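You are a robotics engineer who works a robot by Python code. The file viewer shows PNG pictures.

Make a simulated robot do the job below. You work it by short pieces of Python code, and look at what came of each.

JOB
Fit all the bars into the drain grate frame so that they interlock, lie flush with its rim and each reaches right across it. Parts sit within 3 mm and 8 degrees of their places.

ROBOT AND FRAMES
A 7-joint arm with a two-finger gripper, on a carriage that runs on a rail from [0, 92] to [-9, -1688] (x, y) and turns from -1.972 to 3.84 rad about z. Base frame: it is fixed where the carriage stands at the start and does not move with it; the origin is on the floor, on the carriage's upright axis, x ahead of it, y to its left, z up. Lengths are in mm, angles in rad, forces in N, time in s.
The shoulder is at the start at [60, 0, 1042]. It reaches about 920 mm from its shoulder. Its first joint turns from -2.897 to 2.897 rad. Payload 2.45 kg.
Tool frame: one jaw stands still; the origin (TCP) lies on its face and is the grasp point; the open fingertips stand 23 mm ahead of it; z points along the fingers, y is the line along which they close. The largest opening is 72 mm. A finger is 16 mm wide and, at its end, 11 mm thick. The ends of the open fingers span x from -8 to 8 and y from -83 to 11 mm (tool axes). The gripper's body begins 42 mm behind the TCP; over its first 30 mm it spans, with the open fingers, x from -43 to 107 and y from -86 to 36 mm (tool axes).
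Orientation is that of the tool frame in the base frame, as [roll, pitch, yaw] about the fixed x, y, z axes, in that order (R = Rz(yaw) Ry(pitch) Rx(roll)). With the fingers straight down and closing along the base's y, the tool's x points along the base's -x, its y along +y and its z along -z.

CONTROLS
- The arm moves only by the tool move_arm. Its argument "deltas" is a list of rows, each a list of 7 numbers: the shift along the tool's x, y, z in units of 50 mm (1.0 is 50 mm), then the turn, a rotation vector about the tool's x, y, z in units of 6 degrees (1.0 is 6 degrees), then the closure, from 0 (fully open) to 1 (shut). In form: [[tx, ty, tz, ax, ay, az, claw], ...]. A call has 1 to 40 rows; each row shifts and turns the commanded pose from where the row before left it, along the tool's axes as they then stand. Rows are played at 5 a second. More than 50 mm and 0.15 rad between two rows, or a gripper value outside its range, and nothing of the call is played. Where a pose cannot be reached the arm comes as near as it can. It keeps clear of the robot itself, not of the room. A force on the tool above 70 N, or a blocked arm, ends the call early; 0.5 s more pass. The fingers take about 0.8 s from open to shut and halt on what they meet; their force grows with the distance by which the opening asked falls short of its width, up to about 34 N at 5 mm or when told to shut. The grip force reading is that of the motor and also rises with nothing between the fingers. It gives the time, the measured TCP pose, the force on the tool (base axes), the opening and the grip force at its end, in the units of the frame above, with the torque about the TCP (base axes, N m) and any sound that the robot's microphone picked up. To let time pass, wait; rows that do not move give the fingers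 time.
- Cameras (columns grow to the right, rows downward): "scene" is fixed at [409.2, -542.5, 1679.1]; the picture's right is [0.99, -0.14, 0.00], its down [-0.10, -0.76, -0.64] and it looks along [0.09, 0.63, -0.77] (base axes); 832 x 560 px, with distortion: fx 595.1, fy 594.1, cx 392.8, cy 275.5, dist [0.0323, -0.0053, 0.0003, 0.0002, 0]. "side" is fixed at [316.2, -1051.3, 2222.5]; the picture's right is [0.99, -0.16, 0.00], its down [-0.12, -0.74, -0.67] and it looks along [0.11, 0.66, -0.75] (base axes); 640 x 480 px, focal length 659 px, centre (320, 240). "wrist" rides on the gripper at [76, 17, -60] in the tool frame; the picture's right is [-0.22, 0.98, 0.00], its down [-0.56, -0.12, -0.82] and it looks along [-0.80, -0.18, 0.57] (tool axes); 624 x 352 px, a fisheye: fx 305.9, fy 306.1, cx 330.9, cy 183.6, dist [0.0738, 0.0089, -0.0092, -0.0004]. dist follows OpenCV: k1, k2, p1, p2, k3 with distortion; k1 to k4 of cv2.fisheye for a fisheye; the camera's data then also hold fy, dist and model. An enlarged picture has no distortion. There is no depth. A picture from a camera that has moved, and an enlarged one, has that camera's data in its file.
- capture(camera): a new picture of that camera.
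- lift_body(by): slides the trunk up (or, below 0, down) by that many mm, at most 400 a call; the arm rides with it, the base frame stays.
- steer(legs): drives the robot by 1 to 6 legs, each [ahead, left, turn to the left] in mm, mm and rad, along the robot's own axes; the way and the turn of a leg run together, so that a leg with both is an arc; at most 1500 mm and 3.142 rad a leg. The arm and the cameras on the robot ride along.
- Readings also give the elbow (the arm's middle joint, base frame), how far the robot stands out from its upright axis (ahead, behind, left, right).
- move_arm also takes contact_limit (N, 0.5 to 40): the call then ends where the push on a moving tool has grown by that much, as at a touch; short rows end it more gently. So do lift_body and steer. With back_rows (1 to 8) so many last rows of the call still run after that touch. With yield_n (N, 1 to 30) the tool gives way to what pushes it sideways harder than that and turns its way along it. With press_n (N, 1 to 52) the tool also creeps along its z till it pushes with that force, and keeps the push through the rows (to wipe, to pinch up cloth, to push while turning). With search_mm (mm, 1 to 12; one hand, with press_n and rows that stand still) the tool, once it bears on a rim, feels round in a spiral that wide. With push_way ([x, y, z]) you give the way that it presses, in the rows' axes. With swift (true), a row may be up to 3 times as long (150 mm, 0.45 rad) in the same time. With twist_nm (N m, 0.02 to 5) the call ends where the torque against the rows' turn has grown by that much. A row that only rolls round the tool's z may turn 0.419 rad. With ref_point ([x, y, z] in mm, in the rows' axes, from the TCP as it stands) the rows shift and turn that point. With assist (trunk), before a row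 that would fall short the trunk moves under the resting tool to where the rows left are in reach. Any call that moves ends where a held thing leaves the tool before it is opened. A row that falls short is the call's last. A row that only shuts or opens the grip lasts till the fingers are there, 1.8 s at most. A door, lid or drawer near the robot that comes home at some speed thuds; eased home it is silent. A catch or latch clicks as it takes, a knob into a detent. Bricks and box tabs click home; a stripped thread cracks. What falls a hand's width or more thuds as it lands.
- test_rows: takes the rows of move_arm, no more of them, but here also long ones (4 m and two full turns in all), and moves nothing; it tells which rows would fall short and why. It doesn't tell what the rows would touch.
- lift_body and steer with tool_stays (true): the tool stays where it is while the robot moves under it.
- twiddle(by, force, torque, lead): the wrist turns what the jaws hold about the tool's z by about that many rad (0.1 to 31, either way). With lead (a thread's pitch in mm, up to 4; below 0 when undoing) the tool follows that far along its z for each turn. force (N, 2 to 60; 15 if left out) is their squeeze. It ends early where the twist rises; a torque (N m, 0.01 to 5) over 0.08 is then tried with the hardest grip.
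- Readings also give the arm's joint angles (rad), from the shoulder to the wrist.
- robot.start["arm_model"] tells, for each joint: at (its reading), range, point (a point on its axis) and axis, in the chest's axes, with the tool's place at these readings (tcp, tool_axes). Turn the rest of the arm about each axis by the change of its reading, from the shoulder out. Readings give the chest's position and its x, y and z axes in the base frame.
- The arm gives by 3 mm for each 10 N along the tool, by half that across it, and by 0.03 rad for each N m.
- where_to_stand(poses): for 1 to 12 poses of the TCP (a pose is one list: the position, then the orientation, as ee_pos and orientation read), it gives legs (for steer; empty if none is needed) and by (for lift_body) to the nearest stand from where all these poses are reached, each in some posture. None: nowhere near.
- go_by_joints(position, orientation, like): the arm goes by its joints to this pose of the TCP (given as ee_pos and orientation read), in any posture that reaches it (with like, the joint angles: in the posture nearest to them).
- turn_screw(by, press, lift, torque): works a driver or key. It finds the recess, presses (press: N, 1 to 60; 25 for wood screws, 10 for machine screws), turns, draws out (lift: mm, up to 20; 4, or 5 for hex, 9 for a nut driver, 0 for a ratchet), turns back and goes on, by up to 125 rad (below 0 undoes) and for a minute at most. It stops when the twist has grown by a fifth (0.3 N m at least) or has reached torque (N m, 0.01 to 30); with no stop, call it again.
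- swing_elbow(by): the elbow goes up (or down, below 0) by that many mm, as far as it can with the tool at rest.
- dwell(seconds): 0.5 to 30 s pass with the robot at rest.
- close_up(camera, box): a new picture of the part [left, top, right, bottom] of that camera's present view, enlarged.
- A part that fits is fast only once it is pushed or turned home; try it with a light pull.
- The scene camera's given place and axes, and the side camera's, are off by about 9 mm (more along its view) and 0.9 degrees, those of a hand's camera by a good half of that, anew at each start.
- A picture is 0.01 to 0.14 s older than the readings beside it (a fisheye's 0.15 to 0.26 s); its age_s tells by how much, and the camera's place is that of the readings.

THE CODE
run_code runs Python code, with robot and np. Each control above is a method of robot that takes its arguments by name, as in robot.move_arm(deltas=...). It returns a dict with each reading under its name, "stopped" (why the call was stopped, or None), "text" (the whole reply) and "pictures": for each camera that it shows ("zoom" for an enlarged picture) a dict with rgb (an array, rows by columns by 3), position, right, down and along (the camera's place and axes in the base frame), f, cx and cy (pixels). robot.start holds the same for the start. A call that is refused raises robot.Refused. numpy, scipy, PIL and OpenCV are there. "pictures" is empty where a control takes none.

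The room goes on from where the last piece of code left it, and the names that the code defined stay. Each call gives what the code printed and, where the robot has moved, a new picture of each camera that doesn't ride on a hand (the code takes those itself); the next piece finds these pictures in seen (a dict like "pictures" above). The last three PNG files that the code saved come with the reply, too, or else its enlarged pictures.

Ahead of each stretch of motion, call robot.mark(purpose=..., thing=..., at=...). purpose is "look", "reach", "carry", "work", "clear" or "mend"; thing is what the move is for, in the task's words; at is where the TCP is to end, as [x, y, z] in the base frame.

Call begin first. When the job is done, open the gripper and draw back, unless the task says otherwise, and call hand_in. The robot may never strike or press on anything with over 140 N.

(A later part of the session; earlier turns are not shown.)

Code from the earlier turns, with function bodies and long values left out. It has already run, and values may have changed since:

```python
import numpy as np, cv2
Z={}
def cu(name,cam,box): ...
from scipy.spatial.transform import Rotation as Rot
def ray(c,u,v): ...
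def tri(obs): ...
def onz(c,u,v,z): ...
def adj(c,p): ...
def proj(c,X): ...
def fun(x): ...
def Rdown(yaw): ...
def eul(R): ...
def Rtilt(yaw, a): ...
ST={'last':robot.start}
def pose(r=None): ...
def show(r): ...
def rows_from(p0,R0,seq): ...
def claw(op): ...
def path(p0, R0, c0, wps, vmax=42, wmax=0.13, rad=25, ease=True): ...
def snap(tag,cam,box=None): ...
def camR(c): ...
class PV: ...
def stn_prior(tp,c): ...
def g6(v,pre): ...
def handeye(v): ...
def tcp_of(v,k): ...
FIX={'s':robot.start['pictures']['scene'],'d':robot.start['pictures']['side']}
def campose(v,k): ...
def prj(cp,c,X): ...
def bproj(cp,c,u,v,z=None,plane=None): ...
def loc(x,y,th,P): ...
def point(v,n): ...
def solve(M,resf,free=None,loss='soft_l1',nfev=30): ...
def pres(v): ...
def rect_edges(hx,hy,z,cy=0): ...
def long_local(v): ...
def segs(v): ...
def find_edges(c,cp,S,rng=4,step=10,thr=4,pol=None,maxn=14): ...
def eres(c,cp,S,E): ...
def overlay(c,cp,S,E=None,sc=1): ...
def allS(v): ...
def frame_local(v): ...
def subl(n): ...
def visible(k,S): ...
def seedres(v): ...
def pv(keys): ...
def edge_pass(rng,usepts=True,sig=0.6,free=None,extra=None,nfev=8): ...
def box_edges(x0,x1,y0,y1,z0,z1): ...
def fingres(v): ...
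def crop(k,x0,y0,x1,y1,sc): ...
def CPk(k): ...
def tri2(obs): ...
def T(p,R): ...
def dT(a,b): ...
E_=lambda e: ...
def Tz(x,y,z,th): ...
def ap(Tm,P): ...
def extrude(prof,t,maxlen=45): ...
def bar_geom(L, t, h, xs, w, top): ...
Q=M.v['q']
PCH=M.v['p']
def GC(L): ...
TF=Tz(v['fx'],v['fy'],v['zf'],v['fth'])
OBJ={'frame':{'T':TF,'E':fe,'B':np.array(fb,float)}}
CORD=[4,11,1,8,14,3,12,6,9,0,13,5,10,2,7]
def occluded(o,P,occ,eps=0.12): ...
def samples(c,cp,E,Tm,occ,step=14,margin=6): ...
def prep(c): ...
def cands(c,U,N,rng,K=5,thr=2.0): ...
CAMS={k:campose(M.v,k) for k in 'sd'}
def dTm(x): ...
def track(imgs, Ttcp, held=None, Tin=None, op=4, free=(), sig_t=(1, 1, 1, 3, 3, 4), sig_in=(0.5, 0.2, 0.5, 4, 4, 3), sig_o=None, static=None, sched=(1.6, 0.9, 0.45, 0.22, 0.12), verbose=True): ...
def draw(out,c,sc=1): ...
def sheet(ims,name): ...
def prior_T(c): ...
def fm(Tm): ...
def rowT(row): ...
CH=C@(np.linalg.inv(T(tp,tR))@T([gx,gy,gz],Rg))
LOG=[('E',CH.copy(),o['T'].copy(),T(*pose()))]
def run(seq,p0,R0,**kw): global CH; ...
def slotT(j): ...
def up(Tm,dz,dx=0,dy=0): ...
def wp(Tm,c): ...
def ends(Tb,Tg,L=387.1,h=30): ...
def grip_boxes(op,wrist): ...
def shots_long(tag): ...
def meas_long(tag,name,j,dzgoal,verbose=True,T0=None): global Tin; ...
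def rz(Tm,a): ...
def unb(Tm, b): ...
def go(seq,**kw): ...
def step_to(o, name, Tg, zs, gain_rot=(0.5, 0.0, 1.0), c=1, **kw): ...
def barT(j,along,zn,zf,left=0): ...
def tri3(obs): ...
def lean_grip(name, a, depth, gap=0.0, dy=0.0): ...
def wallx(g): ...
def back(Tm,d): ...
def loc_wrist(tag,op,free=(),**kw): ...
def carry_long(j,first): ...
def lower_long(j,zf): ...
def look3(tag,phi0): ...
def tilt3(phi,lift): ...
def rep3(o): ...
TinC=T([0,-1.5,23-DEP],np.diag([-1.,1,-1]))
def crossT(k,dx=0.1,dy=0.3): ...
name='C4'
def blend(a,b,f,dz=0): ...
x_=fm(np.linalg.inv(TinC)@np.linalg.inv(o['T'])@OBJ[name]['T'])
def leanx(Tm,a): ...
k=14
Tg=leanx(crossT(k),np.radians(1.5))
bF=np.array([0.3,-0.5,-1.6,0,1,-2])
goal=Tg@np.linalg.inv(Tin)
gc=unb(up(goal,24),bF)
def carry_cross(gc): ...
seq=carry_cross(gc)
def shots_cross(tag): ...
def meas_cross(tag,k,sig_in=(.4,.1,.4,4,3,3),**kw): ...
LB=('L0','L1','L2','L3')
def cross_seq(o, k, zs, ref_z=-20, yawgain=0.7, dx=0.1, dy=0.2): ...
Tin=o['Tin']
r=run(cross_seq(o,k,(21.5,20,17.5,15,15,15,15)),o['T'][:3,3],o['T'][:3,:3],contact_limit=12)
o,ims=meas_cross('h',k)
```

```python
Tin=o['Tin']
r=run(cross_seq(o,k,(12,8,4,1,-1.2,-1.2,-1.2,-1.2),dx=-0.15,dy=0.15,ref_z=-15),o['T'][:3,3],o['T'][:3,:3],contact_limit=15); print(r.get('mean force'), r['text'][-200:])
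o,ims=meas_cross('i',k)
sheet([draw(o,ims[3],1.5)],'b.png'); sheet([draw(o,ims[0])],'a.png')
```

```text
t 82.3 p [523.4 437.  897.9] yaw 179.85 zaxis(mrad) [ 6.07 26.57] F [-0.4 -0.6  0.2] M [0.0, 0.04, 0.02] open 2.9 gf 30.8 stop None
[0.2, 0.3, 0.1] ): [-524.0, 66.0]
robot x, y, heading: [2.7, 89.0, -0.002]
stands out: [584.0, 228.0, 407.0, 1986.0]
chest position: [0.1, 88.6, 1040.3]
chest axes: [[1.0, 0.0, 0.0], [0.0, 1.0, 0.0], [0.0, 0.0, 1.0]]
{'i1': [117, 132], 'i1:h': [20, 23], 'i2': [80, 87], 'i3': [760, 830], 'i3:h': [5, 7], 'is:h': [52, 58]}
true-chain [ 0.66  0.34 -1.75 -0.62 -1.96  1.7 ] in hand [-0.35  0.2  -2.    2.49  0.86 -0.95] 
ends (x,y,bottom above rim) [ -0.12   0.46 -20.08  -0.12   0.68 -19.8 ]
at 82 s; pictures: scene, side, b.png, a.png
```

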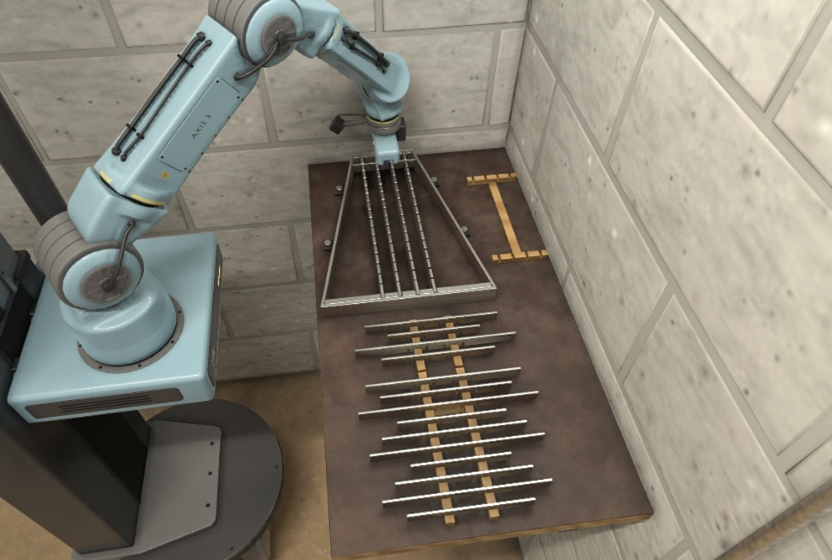

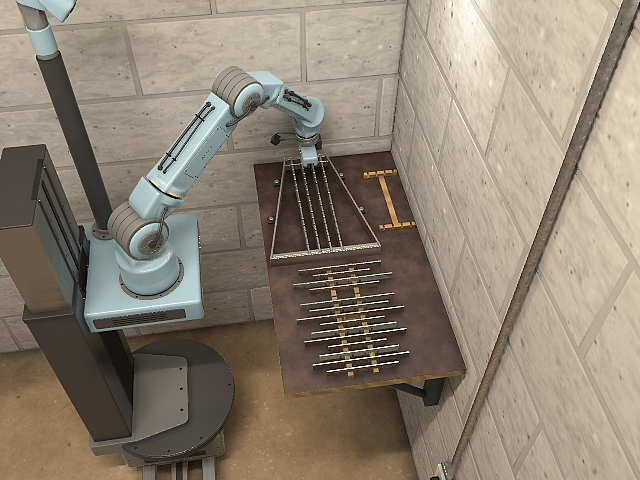

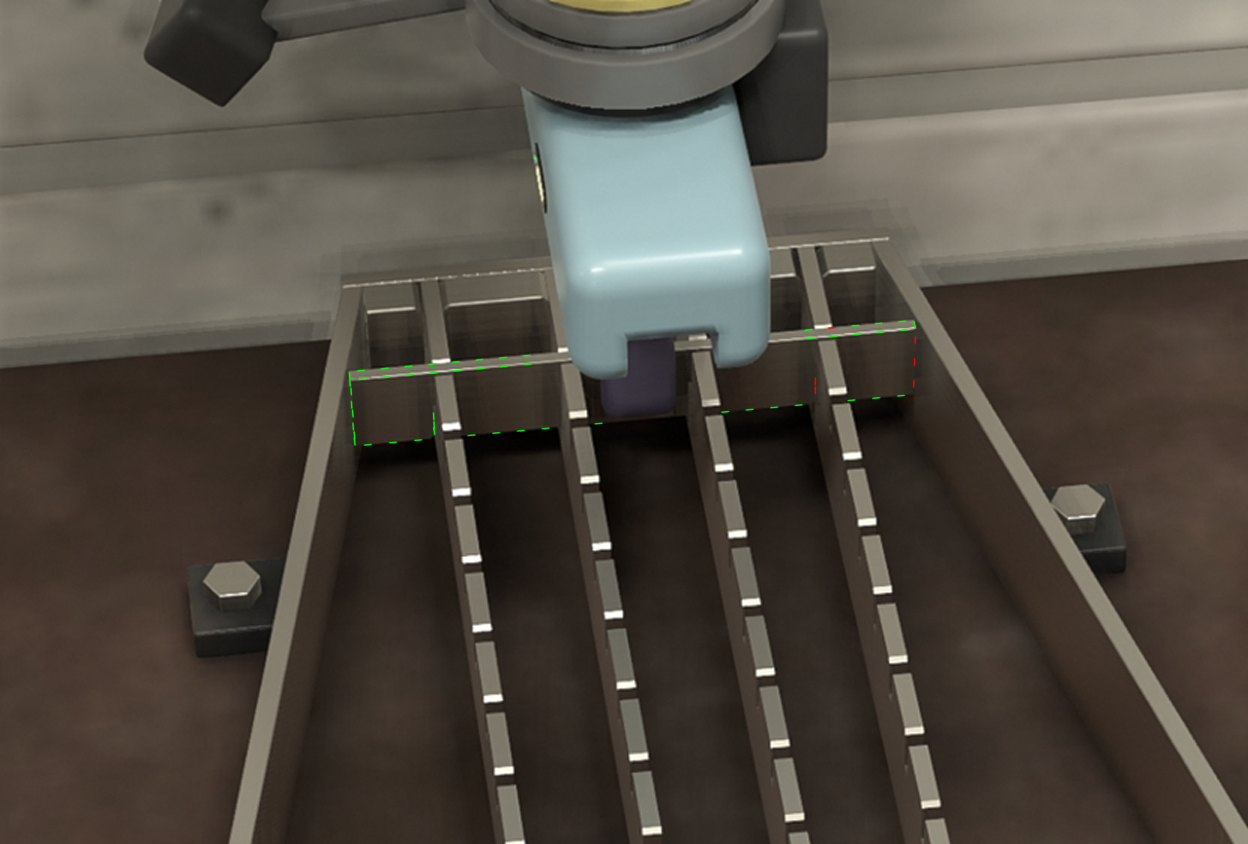

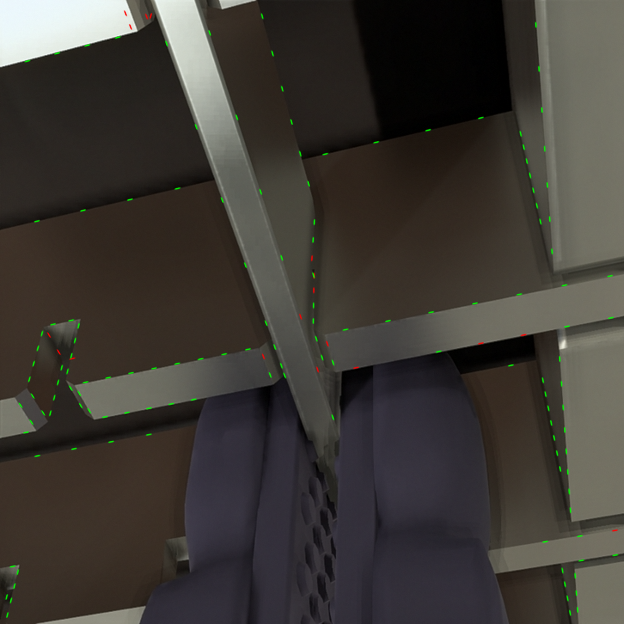

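```python
OP=10.0; BIAS={'pick':np.array([0.3,0.2,-2.3,1,2,0.]),'put':np.array([0.65,0.0,-3.1,-0.5,-3,0.7])}
def label(rank): return f'cross bar {rank+1} of 15 ({OBJ["C%d"%CORD[rank]]["L"]:.0f} mm)'
def release(o,rank,dy=1.8):
    n=f'C{CORD[rank]}'; Tb=o['P'][n].copy(); OBJ[n]['T']=Tb
    robot.mark(purpose='clear',thing=label(rank),at=list(up(o['T'],24,dy=dy)[:3,3]))
    C0=CH.copy()
    return go([wp(C0,claw(OP)),wp(up(C0,3,dy=dy),claw(OP)),wp(up(C0,12,dy=dy),claw(OP)),wp(up(C0,25,dy=dy-1),claw(OP))])
def pick(rank):
    global name,Tin
    name=f'C{CORD[rank]}'; G=OBJ[name]['T']@np.linalg.inv(TinC); g=unb(G,BIAS['pick'])
    robot.mark(purpose='reach',thing=label(rank),at=list(G[:3,3]))
    C0=CH.copy(); a=up(C0,6,dy=-18); a[:3,:3]=g[:3,:3]; b=up(g,41,dy=22)
    seq=path(C0[:3,3],C0[:3,:3],claw(OP),[wp(a,claw(OP)),wp(b,claw(OP)),wp(up(g,35,dy=5),claw(OP))],vmax=42)
    seq+=[wp(up(g,z,dy=d),claw(OP)) for z,d in [(27,3),(19,2.8),(11,2.8),(4,2.6),(0.3,1.2)]]+[wp(up(g,0,dy=0.1),1)]*2
    r=go(seq)
    assert r['stopped'] is None and 2.3<r['opening']<3.6 and np.abs(r['wrist_force']).max()<9, 'grasp'
    ims=[snap('p1','wrist',[230,0,400,170]),snap('p2','wrist',[350,0,624,280]),snap('p3','wrist',[20,0,280,280])]
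    o=track(ims,prior_T(ims[0]),held=name,Tin=TinC,op=3,sig_in=(1,.3,1,10,4,5),verbose=False)
    x_=fm(np.linalg.inv(TinC)@np.linalg.inv(o['T'])@OBJ[name]['T']); b_=dT(o['T'],CH)
    print(' pick',o['q'],'\n in hand by rack',x_,'by view',fm(np.linalg.inv(TinC)@o['Tin']),'true-chain',b_)
    assert np.abs(x_[:3]).max()<4, 'pick pose'
    BIAS['pick'][[0,1,2]]+=0.4*(b_[[0,1,2]]-BIAS['pick'][[0,1,2]])
    Tin=TinC@dTm(np.array([x_[0],0.1,x_[2],2,0,-1])); LOG.append((f'p{rank}',CH.copy(),o['T'].copy(),T(*pose())))
    return o,ims
def carry_cross(gc):
    C0=CH.copy(); zt=gc[2,3]+13
    seq=[wp(up(C0,4),1),wp(up(C0,14),1),wp(up(C0,30,dy=1),1)]
    a=up(C0,0,dy=14); a[2,3]=zt-2; b=up(gc,13,dy=-22)
    seq+=path(*seq[-1],[wp(a,1),wp(b,1),wp(up(gc,9,dy=-3),1)],vmax=42)
    return seq+[wp(up(gc,4),1)]+[wp(gc,1)]*4
def carry(rank):
    k=14-rank; goal=crossT(k,0.1,0.3)@np.linalg.inv(Tin); gc=unb(up(goal,23.5),BIAS['put'])
    robot.mark(purpose='carry',thing=label(rank),at=list(goal[:3,3]))
    r=go(carry_cross(gc)); assert r['stopped'] is None and r['opening']>2.3, 'carry'
    return meas_cross('q',k)
release(o,0,dy=1.5)
o,ims=pick(1); sheet([draw(o,ims[i]) for i in (2,0,1)],'c.png')
o,ims=carry(1)
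sheet([draw(o,ims[i]) for i in (2,0,1)],'a.png'); sheet([draw(o,ims[3],1.5)],'b.png')
```

```text
t 83.7 p [523.6 436.5 921.3] yaw 179.85 zaxis(mrad) [ 6.07 26.57] F [-0.3 -0.1 -0.2] M [-0.02, 0.01, -0.02] open 10.0 gf 0.0 stop None
t 88.6 p [ 548.7 -208.6  886.5] yaw 179.56 zaxis(mrad) [2.03 3.58] F [-0.1  1.8  1.3] M [0.03, 0.05, 0.04] open 2.8 gf 28.9 stop None
 pick {'p1': [93, 112], 'p1:h': [25, 34], 'p2': [462, 543], 'p3': [203, 249], 'p3:h': [9, 15]} 
 in hand by rack [ 0.92 -0.68 -0.43 -0.55  0.3   4.59] by view [ 0.6  -0.58  0.12 -0.83 -0.56  4.06] true-chain [-0.61  0.78 -1.87  1.55  1.69 -4.59]
t 93.7 p [523.1 413.6 921.5] yaw 179.45 zaxis(mrad) [2.02 1.57] F [-0.3 -0.6 -0.4] M [0.01, 0.01, 0.0] open 2.8 gf 30.6 stop None
{'q1': [215, 274], 'q1:h': [28, 32], 'q2': [203, 239], 'q3': [931, 1002], 'q3:h': [4, 9], 'qs:h': [79, 84]}
true-chain [ 0.23 -0.36 -1.18  1.3  -2.75 -5.48] in hand [ 0.76  0.21 -0.36  3.   -1.87 -1.49] 
ends (x,y,bottom above rim) [-0.55  0.29  5.37 -0.56 -0.66  5.6 ]
at 94 s; pictures: scene, side, c.png, a.png, b.png
```

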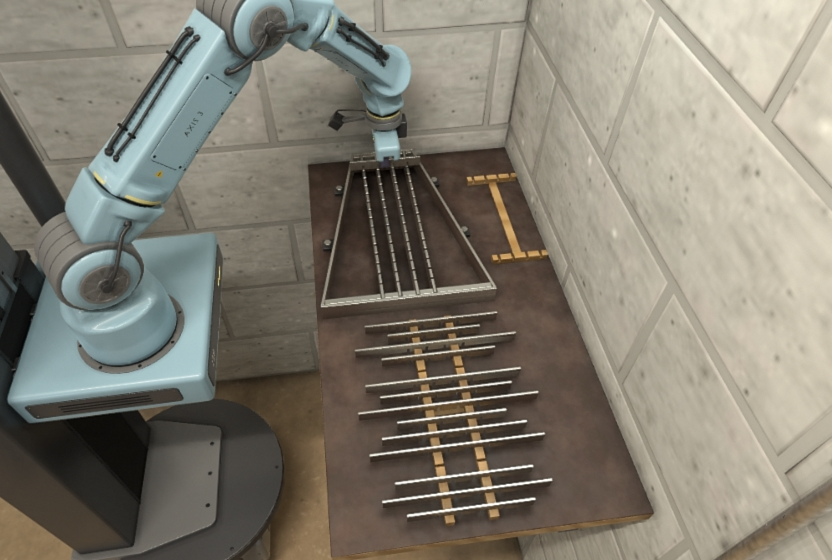

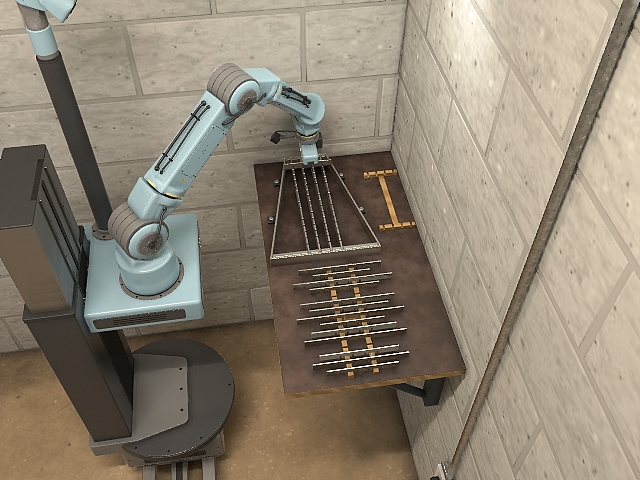

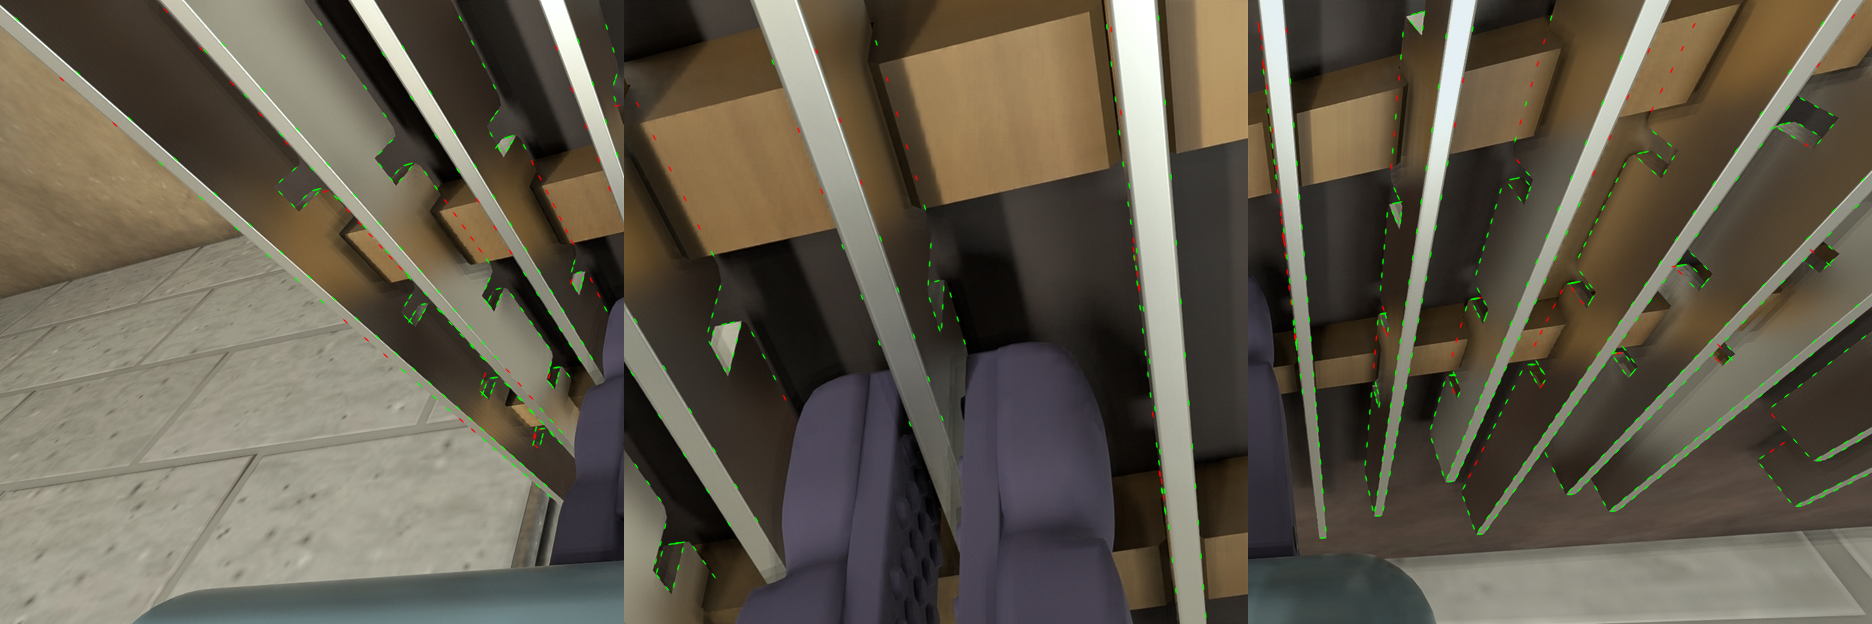

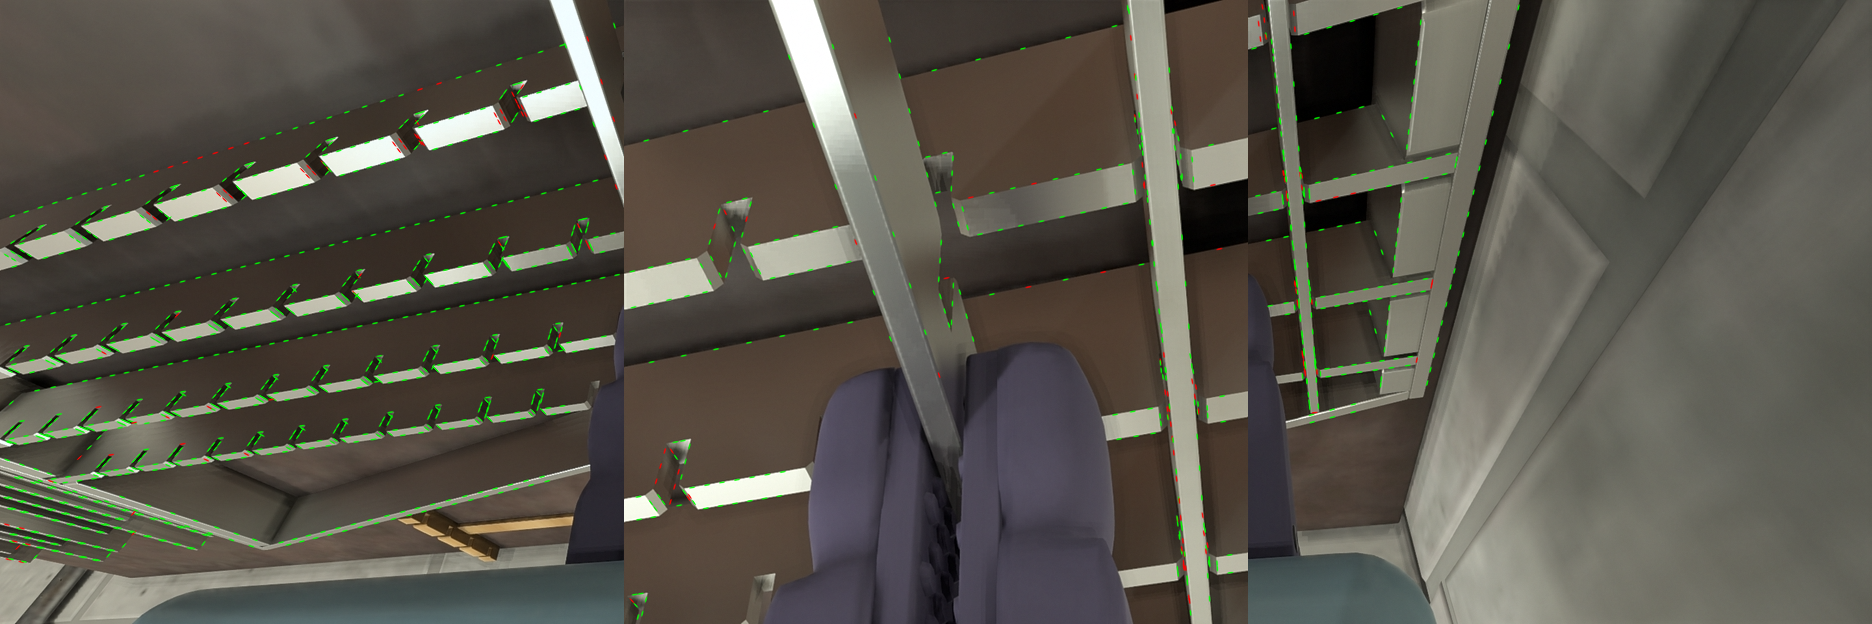

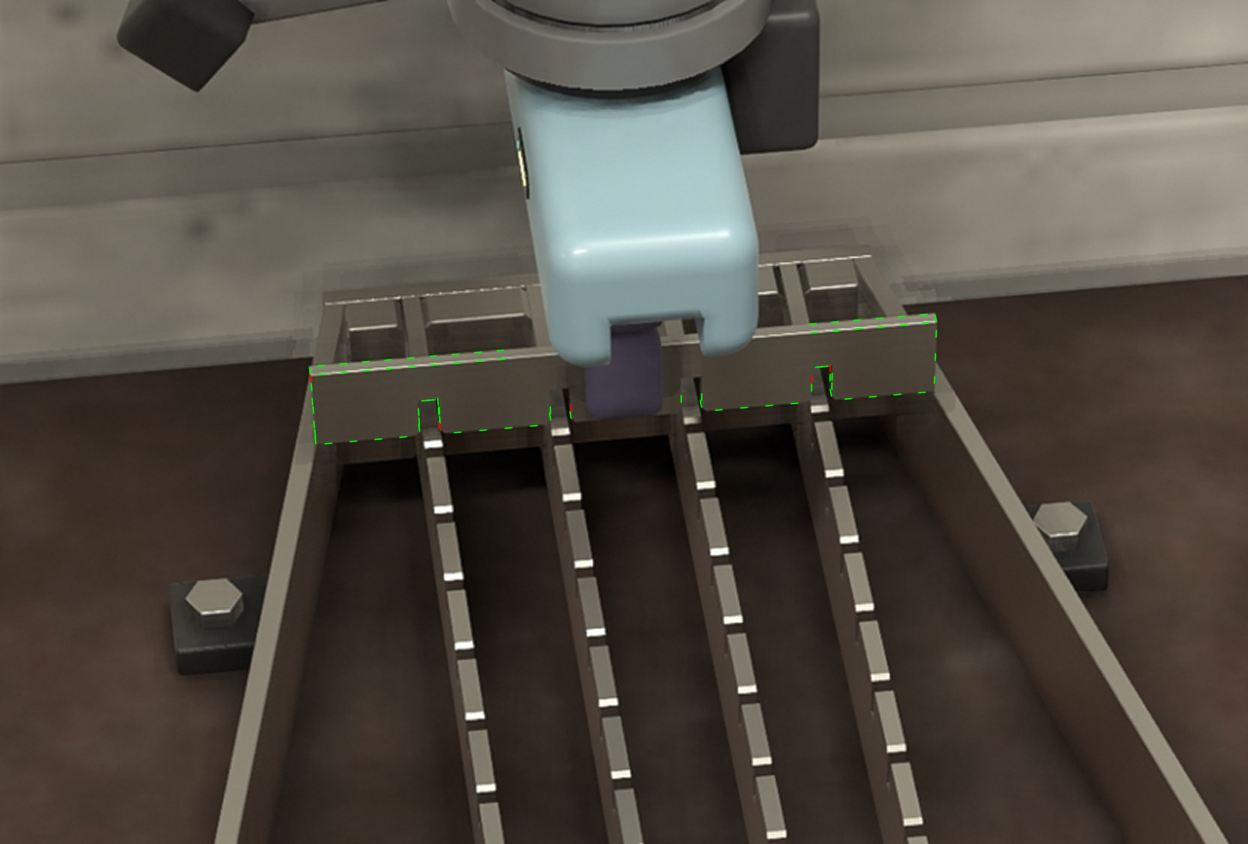

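```python
def insert(o,rank,gain=0.8,dy0=0.35):
    global Tin
    k=14-rank; Tin=o['Tin']; L=OBJ[name]['L']
    e=ends(o['P'][name],crossT(k,0.1,dy0),L,20); m=e.mean(0); h=m[2]
    assert abs(m[0])<2.5 and abs(m[1])<2.5 and 1<h<8, 'hover'
    b_=dT(o['T'],CH); BIAS['put']+=np.array([.5,.5,.5,.4,.4,.4])*(b_-BIAS['put'])
    zs=[20+max(1.2,h-2.2),20.3,18,15,11,7,3,0.3,-1.0,-1.0,-1.0,-1.0]
    if h<2.5: zs=zs[1:]; zs[0]=20+h-0.5
    r=run(cross_seq(o,k,zs,dx=0.1+(1-gain)*m[0],dy=dy0+(1-gain)*m[1]),o['T'][:3,3],o['T'][:3,:3],contact_limit=9); print(r.get('mean force'))
    o,ims=meas_cross('r',k,sig_in=(.4,.1,.4,4,6,3))
    e=ends(o['P'][name],crossT(k),L,20); ok=r['stopped'] is None and np.abs(e[:,2]+20).max()<1.2 and np.abs(e[:,:2]).max()<1.6 and o['q']['r1:h'][0]>0.55*o['q']['r1:h'][1]
    return o,ims,ok
o,ims,ok=insert(o,1); print(ok)
sheet([draw(o,ims[3]),draw(o,ims[0])],'b.png')
```

```text
t 96.3 p [522.9 414.3 896.7] yaw 179.91 zaxis(mrad) [2.   0.59] F [ 0.2 -0.7  2.4] M [0.0, -0.02, -0.01] open 2.8 gf 31.9 stop None
[0.16, 0.18, 1.91]
{'r1': [92, 202], 'r1:h': [23, 26], 'r2': [168, 248], 'r3': [790, 880], 'r3:h': [6, 9], 'rs:h': [58, 63]}
true-chain [ 0.24 -0.01 -0.1   1.18 -2.62 -1.9 ] in hand [ 0.62  0.23 -0.33  2.36 -2.35 -1.53] 
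ends (x,y,bottom above rim) [ -0.31   0.22 -20.03  -0.31   0.44 -19.75]
True
at 96 s; pictures: scene, side, b.png
```

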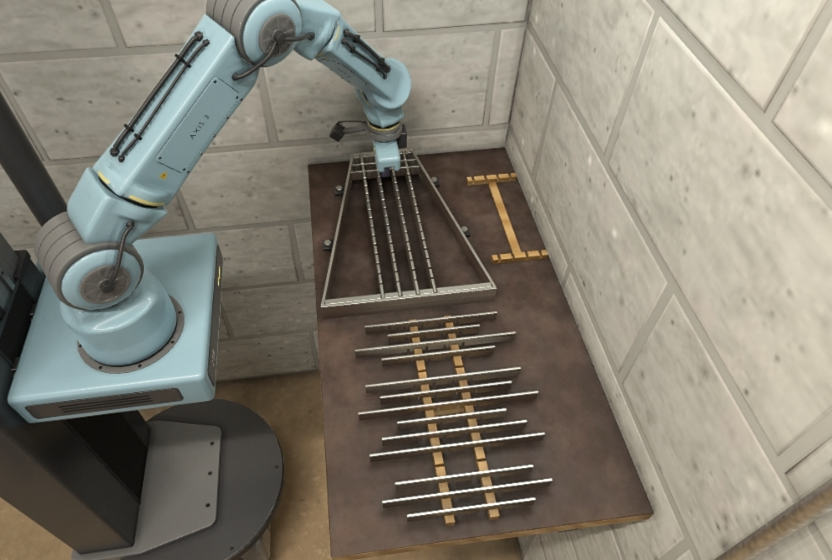

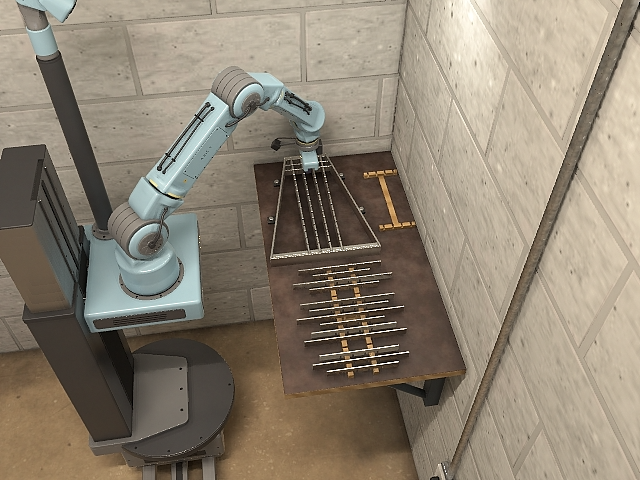

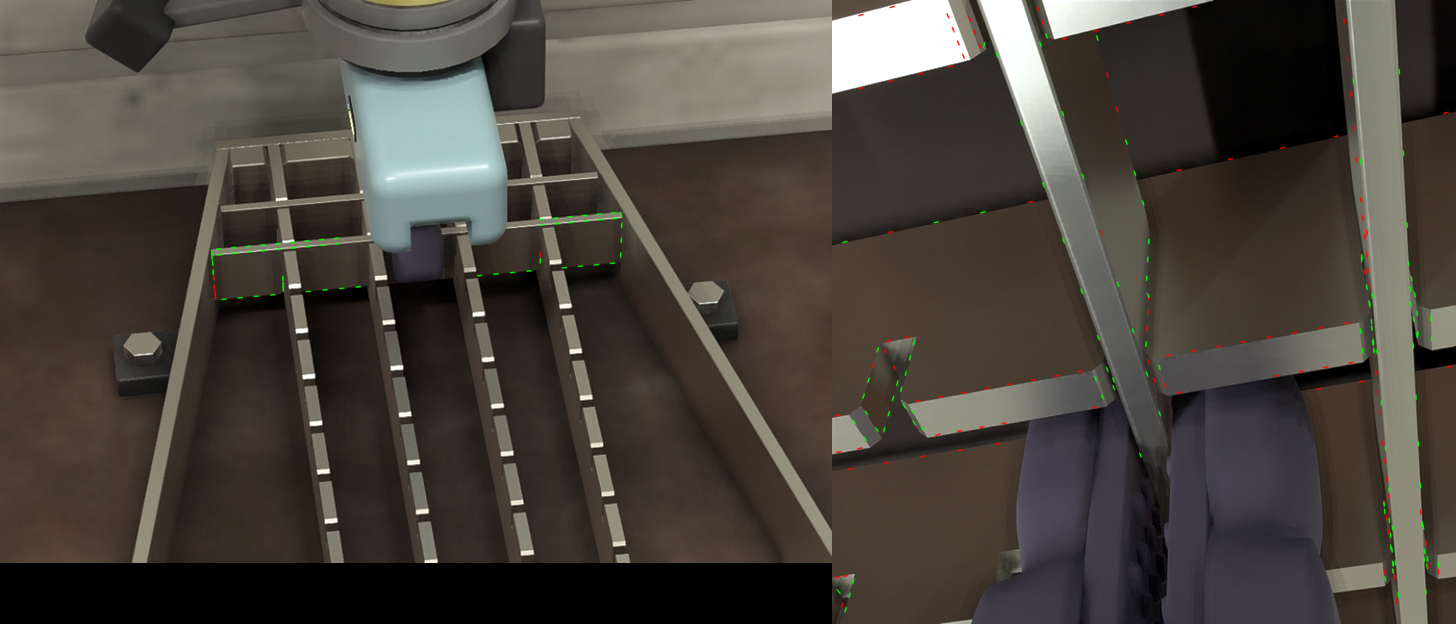

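```python
def meas_cross(tag,k,sig_in=(.4,.1,.4,4,3,3),freeL=False):
    ims=shots_cross(tag); kw={}
    if freeL: ims.append(snap(tag+'t','scene',[340,205,480,305])); kw=dict(free=LB,sig_o=(.25,.25,.05,8,.2,1))
    o=track(ims,prior_T(ims[0]),held=name,Tin=Tin,op=3,sig_in=sig_in,verbose=False,**kw)
    LOG.append((tag,CH.copy(),o['T'].copy(),T(*pose())))
    if freeL:
        for n in LB: OBJ[n]['T']=o['P'][n].copy()
    print(' ',o['q']); print('  true-chain',dT(o['T'],CH),'in hand',fm(np.linalg.inv(TinC)@o['Tin']),'\n  ends (x,y,bottom above rim)',ends(o['P'][name],crossT(k),OBJ[name]['L'],20).ravel())
    return o,ims
def notch_off(k):
    P=np.array([ap(np.linalg.inv(TF)@OBJ[f'L{j}']['T'],np.array([(k-7)*Q,0,0])) for j in range(4)])-[[(j-1.5)*PCH,(k-7)*Q,0] for j in range(4)]
    return P[:,:2]
def carry(rank):
    k=14-rank; goal=crossT(k,0.05,0.35)@np.linalg.inv(Tin); gc=unb(up(goal,23.5),BIAS['put'])
    robot.mark(purpose='carry',thing=label(rank),at=list(goal[:3,3]))
    r=go(carry_cross(gc)); assert r['stopped'] is None and r['opening']>2.3, 'carry'
    return meas_cross('q',k,freeL=True)
def insert(o,rank,gain=0.8):
    global Tin
    k=14-rank; Tin=o['Tin']; L=OBJ[name]['L']; no=notch_off(k); dx0,dy0=np.clip((no.max(0)+no.min(0))/2,[-.25,-.2],[.25,.45]); print('  notches',no.T.ravel())
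    e=ends(o['P'][name],crossT(k,dx0,dy0),L,20); m=e.mean(0); h=m[2]
    assert abs(m[0])<2.2 and abs(m[1])<2.2 and 1<h<8 and o['q']['qs:h'][0]>0.7*o['q']['qs:h'][1], 'hover'
    b_=dT(o['T'],CH); BIAS['put']+=np.array([.5,.5,.5,.4,.4,.4])*(b_-BIAS['put'])
    zs=[20+max(1.2,h-2.2),20.3,18,15,11,7,3,0.3,-1.0,-1.0,-1.0,-1.0]
    if h<2.5: zs=zs[1:]; zs[0]=20+h-0.5
    r=run(cross_seq(o,k,zs,dx=dx0+(1-gain)*m[0],dy=dy0+(1-gain)*m[1]),o['T'][:3,3],o['T'][:3,:3],contact_limit=9)
    o,ims=meas_cross('r',k,sig_in=(.4,.1,.4,4,6,3))
    e=ends(o['P'][name],crossT(k),L,20); ok=r['stopped'] is None and np.abs(e[:,2]+20).max()<1.2 and np.abs(e[:,:2]).max()<1.6 and o['q']['rs:h'][0]>0.7*o['q']['rs:h'][1]
    return o,ims,ok
DONE=1
def cycle(n):
    global o,ims,ok,DONE
    pics=[]
    try:
        for rank in range(DONE+1,min(DONE+1+n,15)):
            assert ok
            print('=== rank',rank); release(o,rank-1); ok=False
            o,ims=pick(rank); o,ims=carry(rank); o,ims,ok=insert(o,rank); pics.append(draw(o,ims[3])); DONE=rank; print('  ok',ok)
    finally:
        sheet(pics[-2:] or [ims[-1]['rgb']],'b.png'); sheet([draw(o,ims[i]) for i in (2,0,1)],'a.png')
cycle(2)
```

```text
=== rank 2
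t 97.7 p [521.5 417.  919.7] yaw 179.97 zaxis(mrad) [-3.    1.59] F [0.3 0.1 0.1] M [-0.04, 0.0, 0.02] open 9.8 gf 0.0 stop None
t 101.6 p [551.5  13.6 887.2] yaw 179.62 zaxis(mrad) [2.01 1.58] F [-0.8  0.8  1. ] M [0.06, -0.03, 0.0] open 2.6 gf 30.8 stop None
 pick {'p1': [91, 116], 'p1:h': [24, 35], 'p2': [202, 235], 'p3': [571, 636], 'p3:h': [6, 10]} 
 in hand by rack [ 1.03  0.1  -0.78 -1.39  3.29  4.65] by view [ 0.92 -0.13 -0.48  7.2  -0.92  2.1 ] true-chain [-1.13  0.23 -1.35  2.38 -1.3  -4.65]
t 105.5 p [523.  393.4 921.5] yaw 179.74 zaxis(mrad) [-4.   -0.57] F [-0.4  0.3 -0.4] M [-0.05, -0.03, 0.02] open 2.6 gf 31.4 stop None
  {'q1:f': [184, 199], 'q1': [33, 71], 'q1:h': [25, 31], 'q2': [139, 186], 'q2:f': [150, 174], 'q3': [188, 197], 'q3:f': [739, 776], 'q3:h': [3, 9], 'qs:f': [405, 485], 'qs:h': [90, 95], 'qt:f': [699, 782]}
  true-chain [ 0.15  1.23 -0.99  1.25 -1.61 -2.72] in hand [ 1.07  0.13 -0.7   4.37  0.67 -2.37] 
  ends (x,y,bottom above rim) [-0.37  1.75  4.89 -0.37  1.39  4.59]
  notches [ 0.29 -0.28  0.23 -0.16  0.25  0.54  0.49  0.56]
t 108.1 p [522.8 389.3 896.4] yaw 179.68 zaxis(mrad) [ 2.99 -1.61] F [-0.3 -0.3  3.2] M [-0.02, -0.09, -0.01] open 2.6 gf 31.0 stop None
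  {'r1': [125, 201], 'r1:h': [22, 25], 'r2': [286, 396], 'r3': [826, 874], 'r3:h': [6, 9], 'rs:h': [64, 71]}
  true-chain [ 0.06  0.77  0.    1.38 -5.98 -4.44] in hand [ 1.01  0.16 -0.75  2.17  0.54 -2.7 ] 
  ends (x,y,bottom above rim) [ -0.2    0.09 -20.25  -0.2   -0.33 -19.86]
  ok True
=== rank 3
t 109.6 p [521.2 392.  919.1] yaw 179.74 zaxis(mrad) [-5.    0.62] F [ 0.   0.2 -0.2] M [0.0, -0.03, 0.0] open 9.5 gf 0.0 stop None
t 114.1 p [ 551.5 -141.   886.6] yaw 179.68 zaxis(mrad) [2.   0.58] F [ 0.5 -1.   2.4] M [-0.06, -0.07, -0.01] open 2.8 gf 31.0 stop None
 pick {'p1': [96, 122], 'p1:h': [27, 35], 'p2': [393, 461], 'p3': [349, 385], 'p3:h': [7, 11]} 
 in hand by rack [-0.65 -0.14  0.13  1.79  2.89  0.24] by view [-0.59 -0.   -0.05 -0.61 -0.81  1.43] true-chain [ 0.13  0.4  -1.95 -0.81 -0.88 -0.24]
t 118.7 p [522.6 367.7 920.5] yaw 179.68 zaxis(mrad) [1.01 2.59] F [ 0.1 -0.7 -0.9] M [0.01, -0.02, 0.02] open 2.8 gf 31.3 stop None
  {'q1:f': [178, 203], 'q1': [46, 59], 'q1:h': [28, 31], 'q2': [169, 250], 'q2:f': [209, 241], 'q3': [211, 218], 'q3:f': [709, 750], 'q3:h': [2, 8], 'qs:f': [427, 505], 'qs:h': [84, 93], 'qt:f': [703, 782]}
  true-chain [-0.66  0.85 -1.2   2.7  -5.08 -2.97] in hand [-0.67  0.16  0.09  2.52  0.46 -2.22] 
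  ends (x,y,bottom above rim) [-0.95  0.66  3.63 -0.95  0.33  3.99]
  notches [ 0.25 -0.3   0.19 -0.22  0.28  0.56  0.39  0.58]
t 121.3 p [524.1 368.4 895.7] yaw 179.79 zaxis(mrad) [1.01 2.59] F [-0.5  0.3  4.8] M [-0.02, 0.06, 0.0] open 2.8 gf 31.1 stop None
  {'r1': [156, 190], 'r1:h': [17, 21], 'r2': [397, 515], 'r3': [835, 892], 'r3:h': [6, 8], 'rs:h': [68, 73]}
  true-chain [-0.2   1.16 -0.24  2.99 -4.33 -3.79] in hand [-0.61  0.16  0.13  1.8  -0.67 -2.02] 
  ends (x,y,bottom above rim) [  0.1    0.55 -20.21   0.1    0.35 -19.79]
  ok True
at 121 s; pictures: scene, side, b.png, a.png
```

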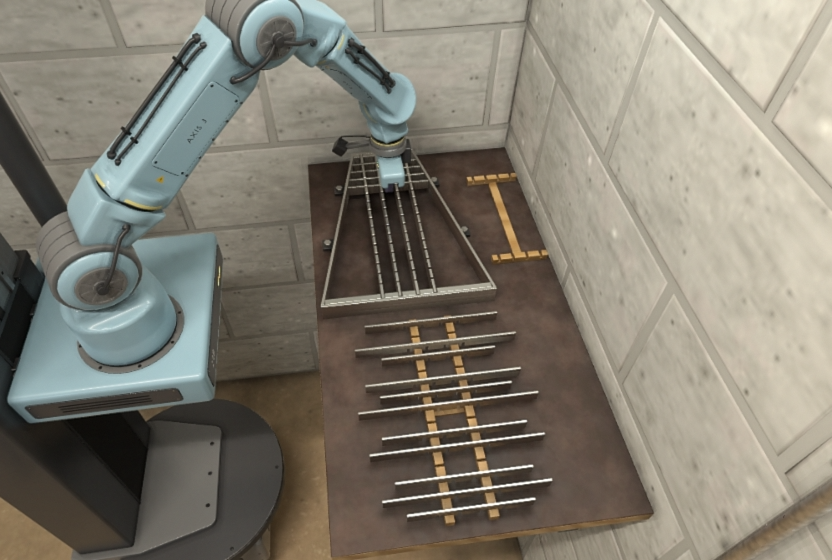

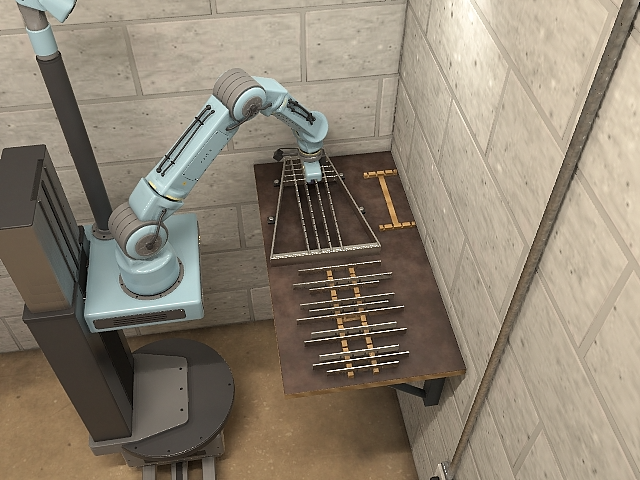

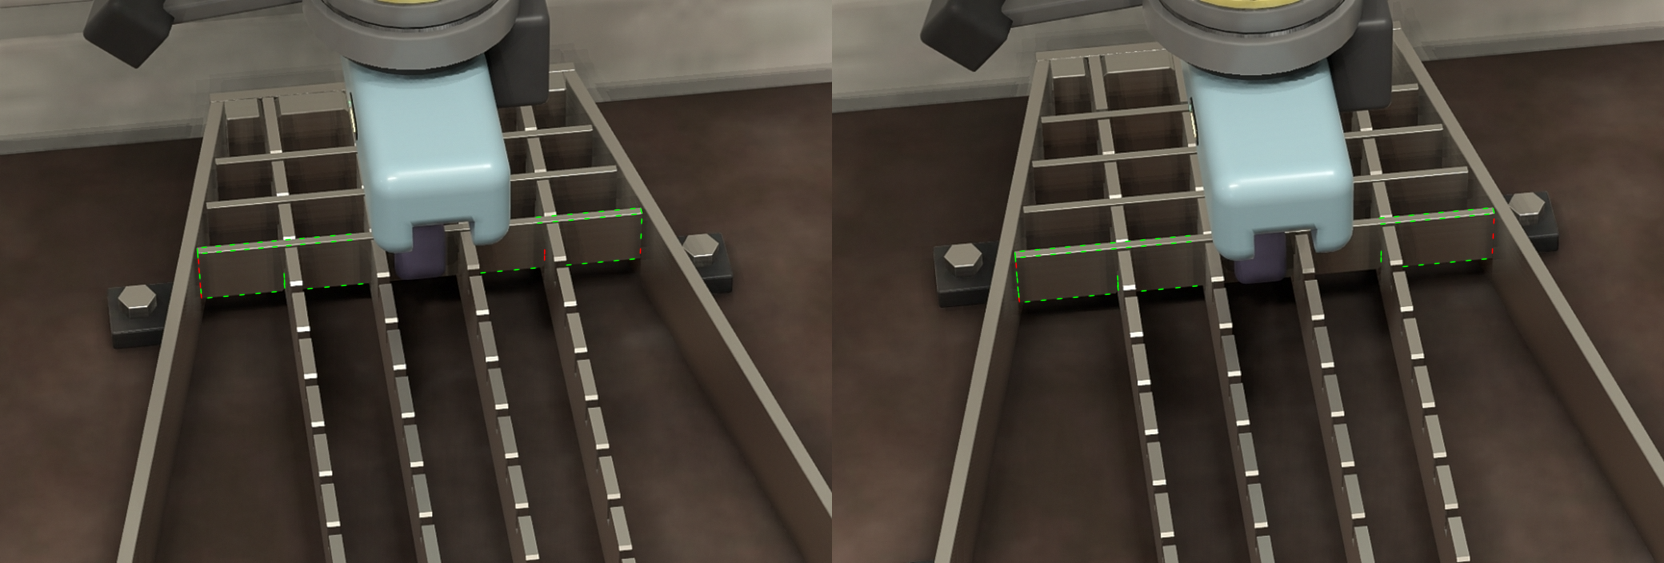

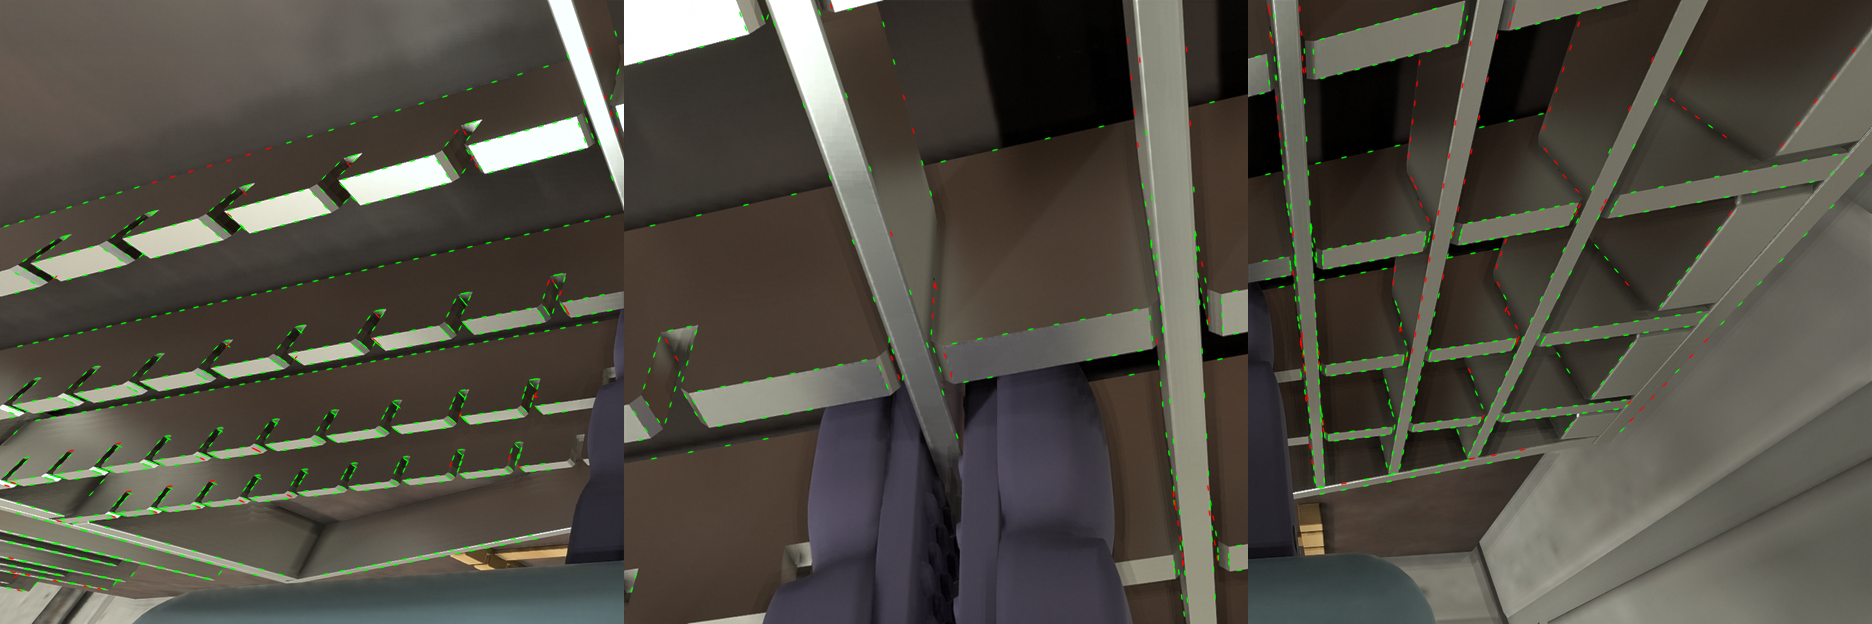

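```python
cycle(3)
```

```text
=== rank 4
t 123.2 p [524.7 370.1 919.2] yaw 179.79 zaxis(mrad) [1.   0.59] F [0.4 0.  0.1] M [0.0, -0.01, 0.0] open 10.0 gf 0.1 stop None
t 128.1 p [ 549.  -274.1  886.6] yaw 179.68 zaxis(mrad) [1.   0.59] F [-2.2 -0.5  1.7] M [-0.02, -0.04, 0.03] open 2.8 gf 29.3 stop None
 pick {'p1': [32, 45], 'p1:h': [19, 31], 'p2': [377, 436], 'p3:h': [9, 15]} 
 in hand by rack [ 0.67 -1.46 -0.76 -0.29  1.77 -0.4 ] by view [ 0.48 -1.45 -0.32 -2.07 -0.78 -0.7 ] true-chain [-0.92  1.73 -1.11  1.28  0.22  0.4 ]
t 133.4 p [523.8 347.5 919.7] yaw 179.68 zaxis(mrad) [ 0.95 -8.6 ] F [ 1.3  0.4 -1. ] M [0.0, 0.0, 0.0] open 2.8 gf 31.4 stop None
  {'q1:f': [179, 194], 'q1': [43, 50], 'q1:h': [25, 29], 'q2': [256, 302], 'q2:f': [253, 281], 'q3': [229, 239], 'q3:f': [684, 714], 'q3:h': [2, 8], 'qs:f': [446, 517], 'qs:h': [89, 96], 'qt:f': [699, 782]}
  true-chain [ 0.43  3.36 -2.36  4.19 -4.81 -3.56] in hand [ 0.45  0.17 -0.84  3.06  2.85 -1.26] 
  ends (x,y,bottom above rim) [0.31 3.02 2.58 0.31 2.79 2.32]
  notches [ 0.27 -0.28  0.2  -0.22  0.41  0.58  0.48  0.63]
Traceback (most recent call last):
  File "code65", line 1, in <module>
    cycle(3)
    ~~~~~^^^
  File "code64", line 39, in cycle
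    o,ims=pick(rank); o,ims=carry(rank); o,ims,ok=insert(o,rank); pics.append(draw(o,ims[3])); DONE=rank; print('  ok',ok)
                                                  ~~~~~~^^^^^^^^
  File "code64", line 23, in insert
    assert abs(m[0])<2.2 and abs(m[1])<2.2 and 1<h<8 and o['q']['qs:h'][0]>0.7*o['q']['qs:h'][1], 'hover'
           ^^^^^^^^^^^^^^^^^^^^^^^^^^^^^^^^^^^^^^^^^^^^^^^^^^^^^^^^^^^^^^^^^^^^^^^^^^^^^^^^^^^^^
AssertionError: hover
at 133 s; pictures: scene, side, b.png, a.png
```

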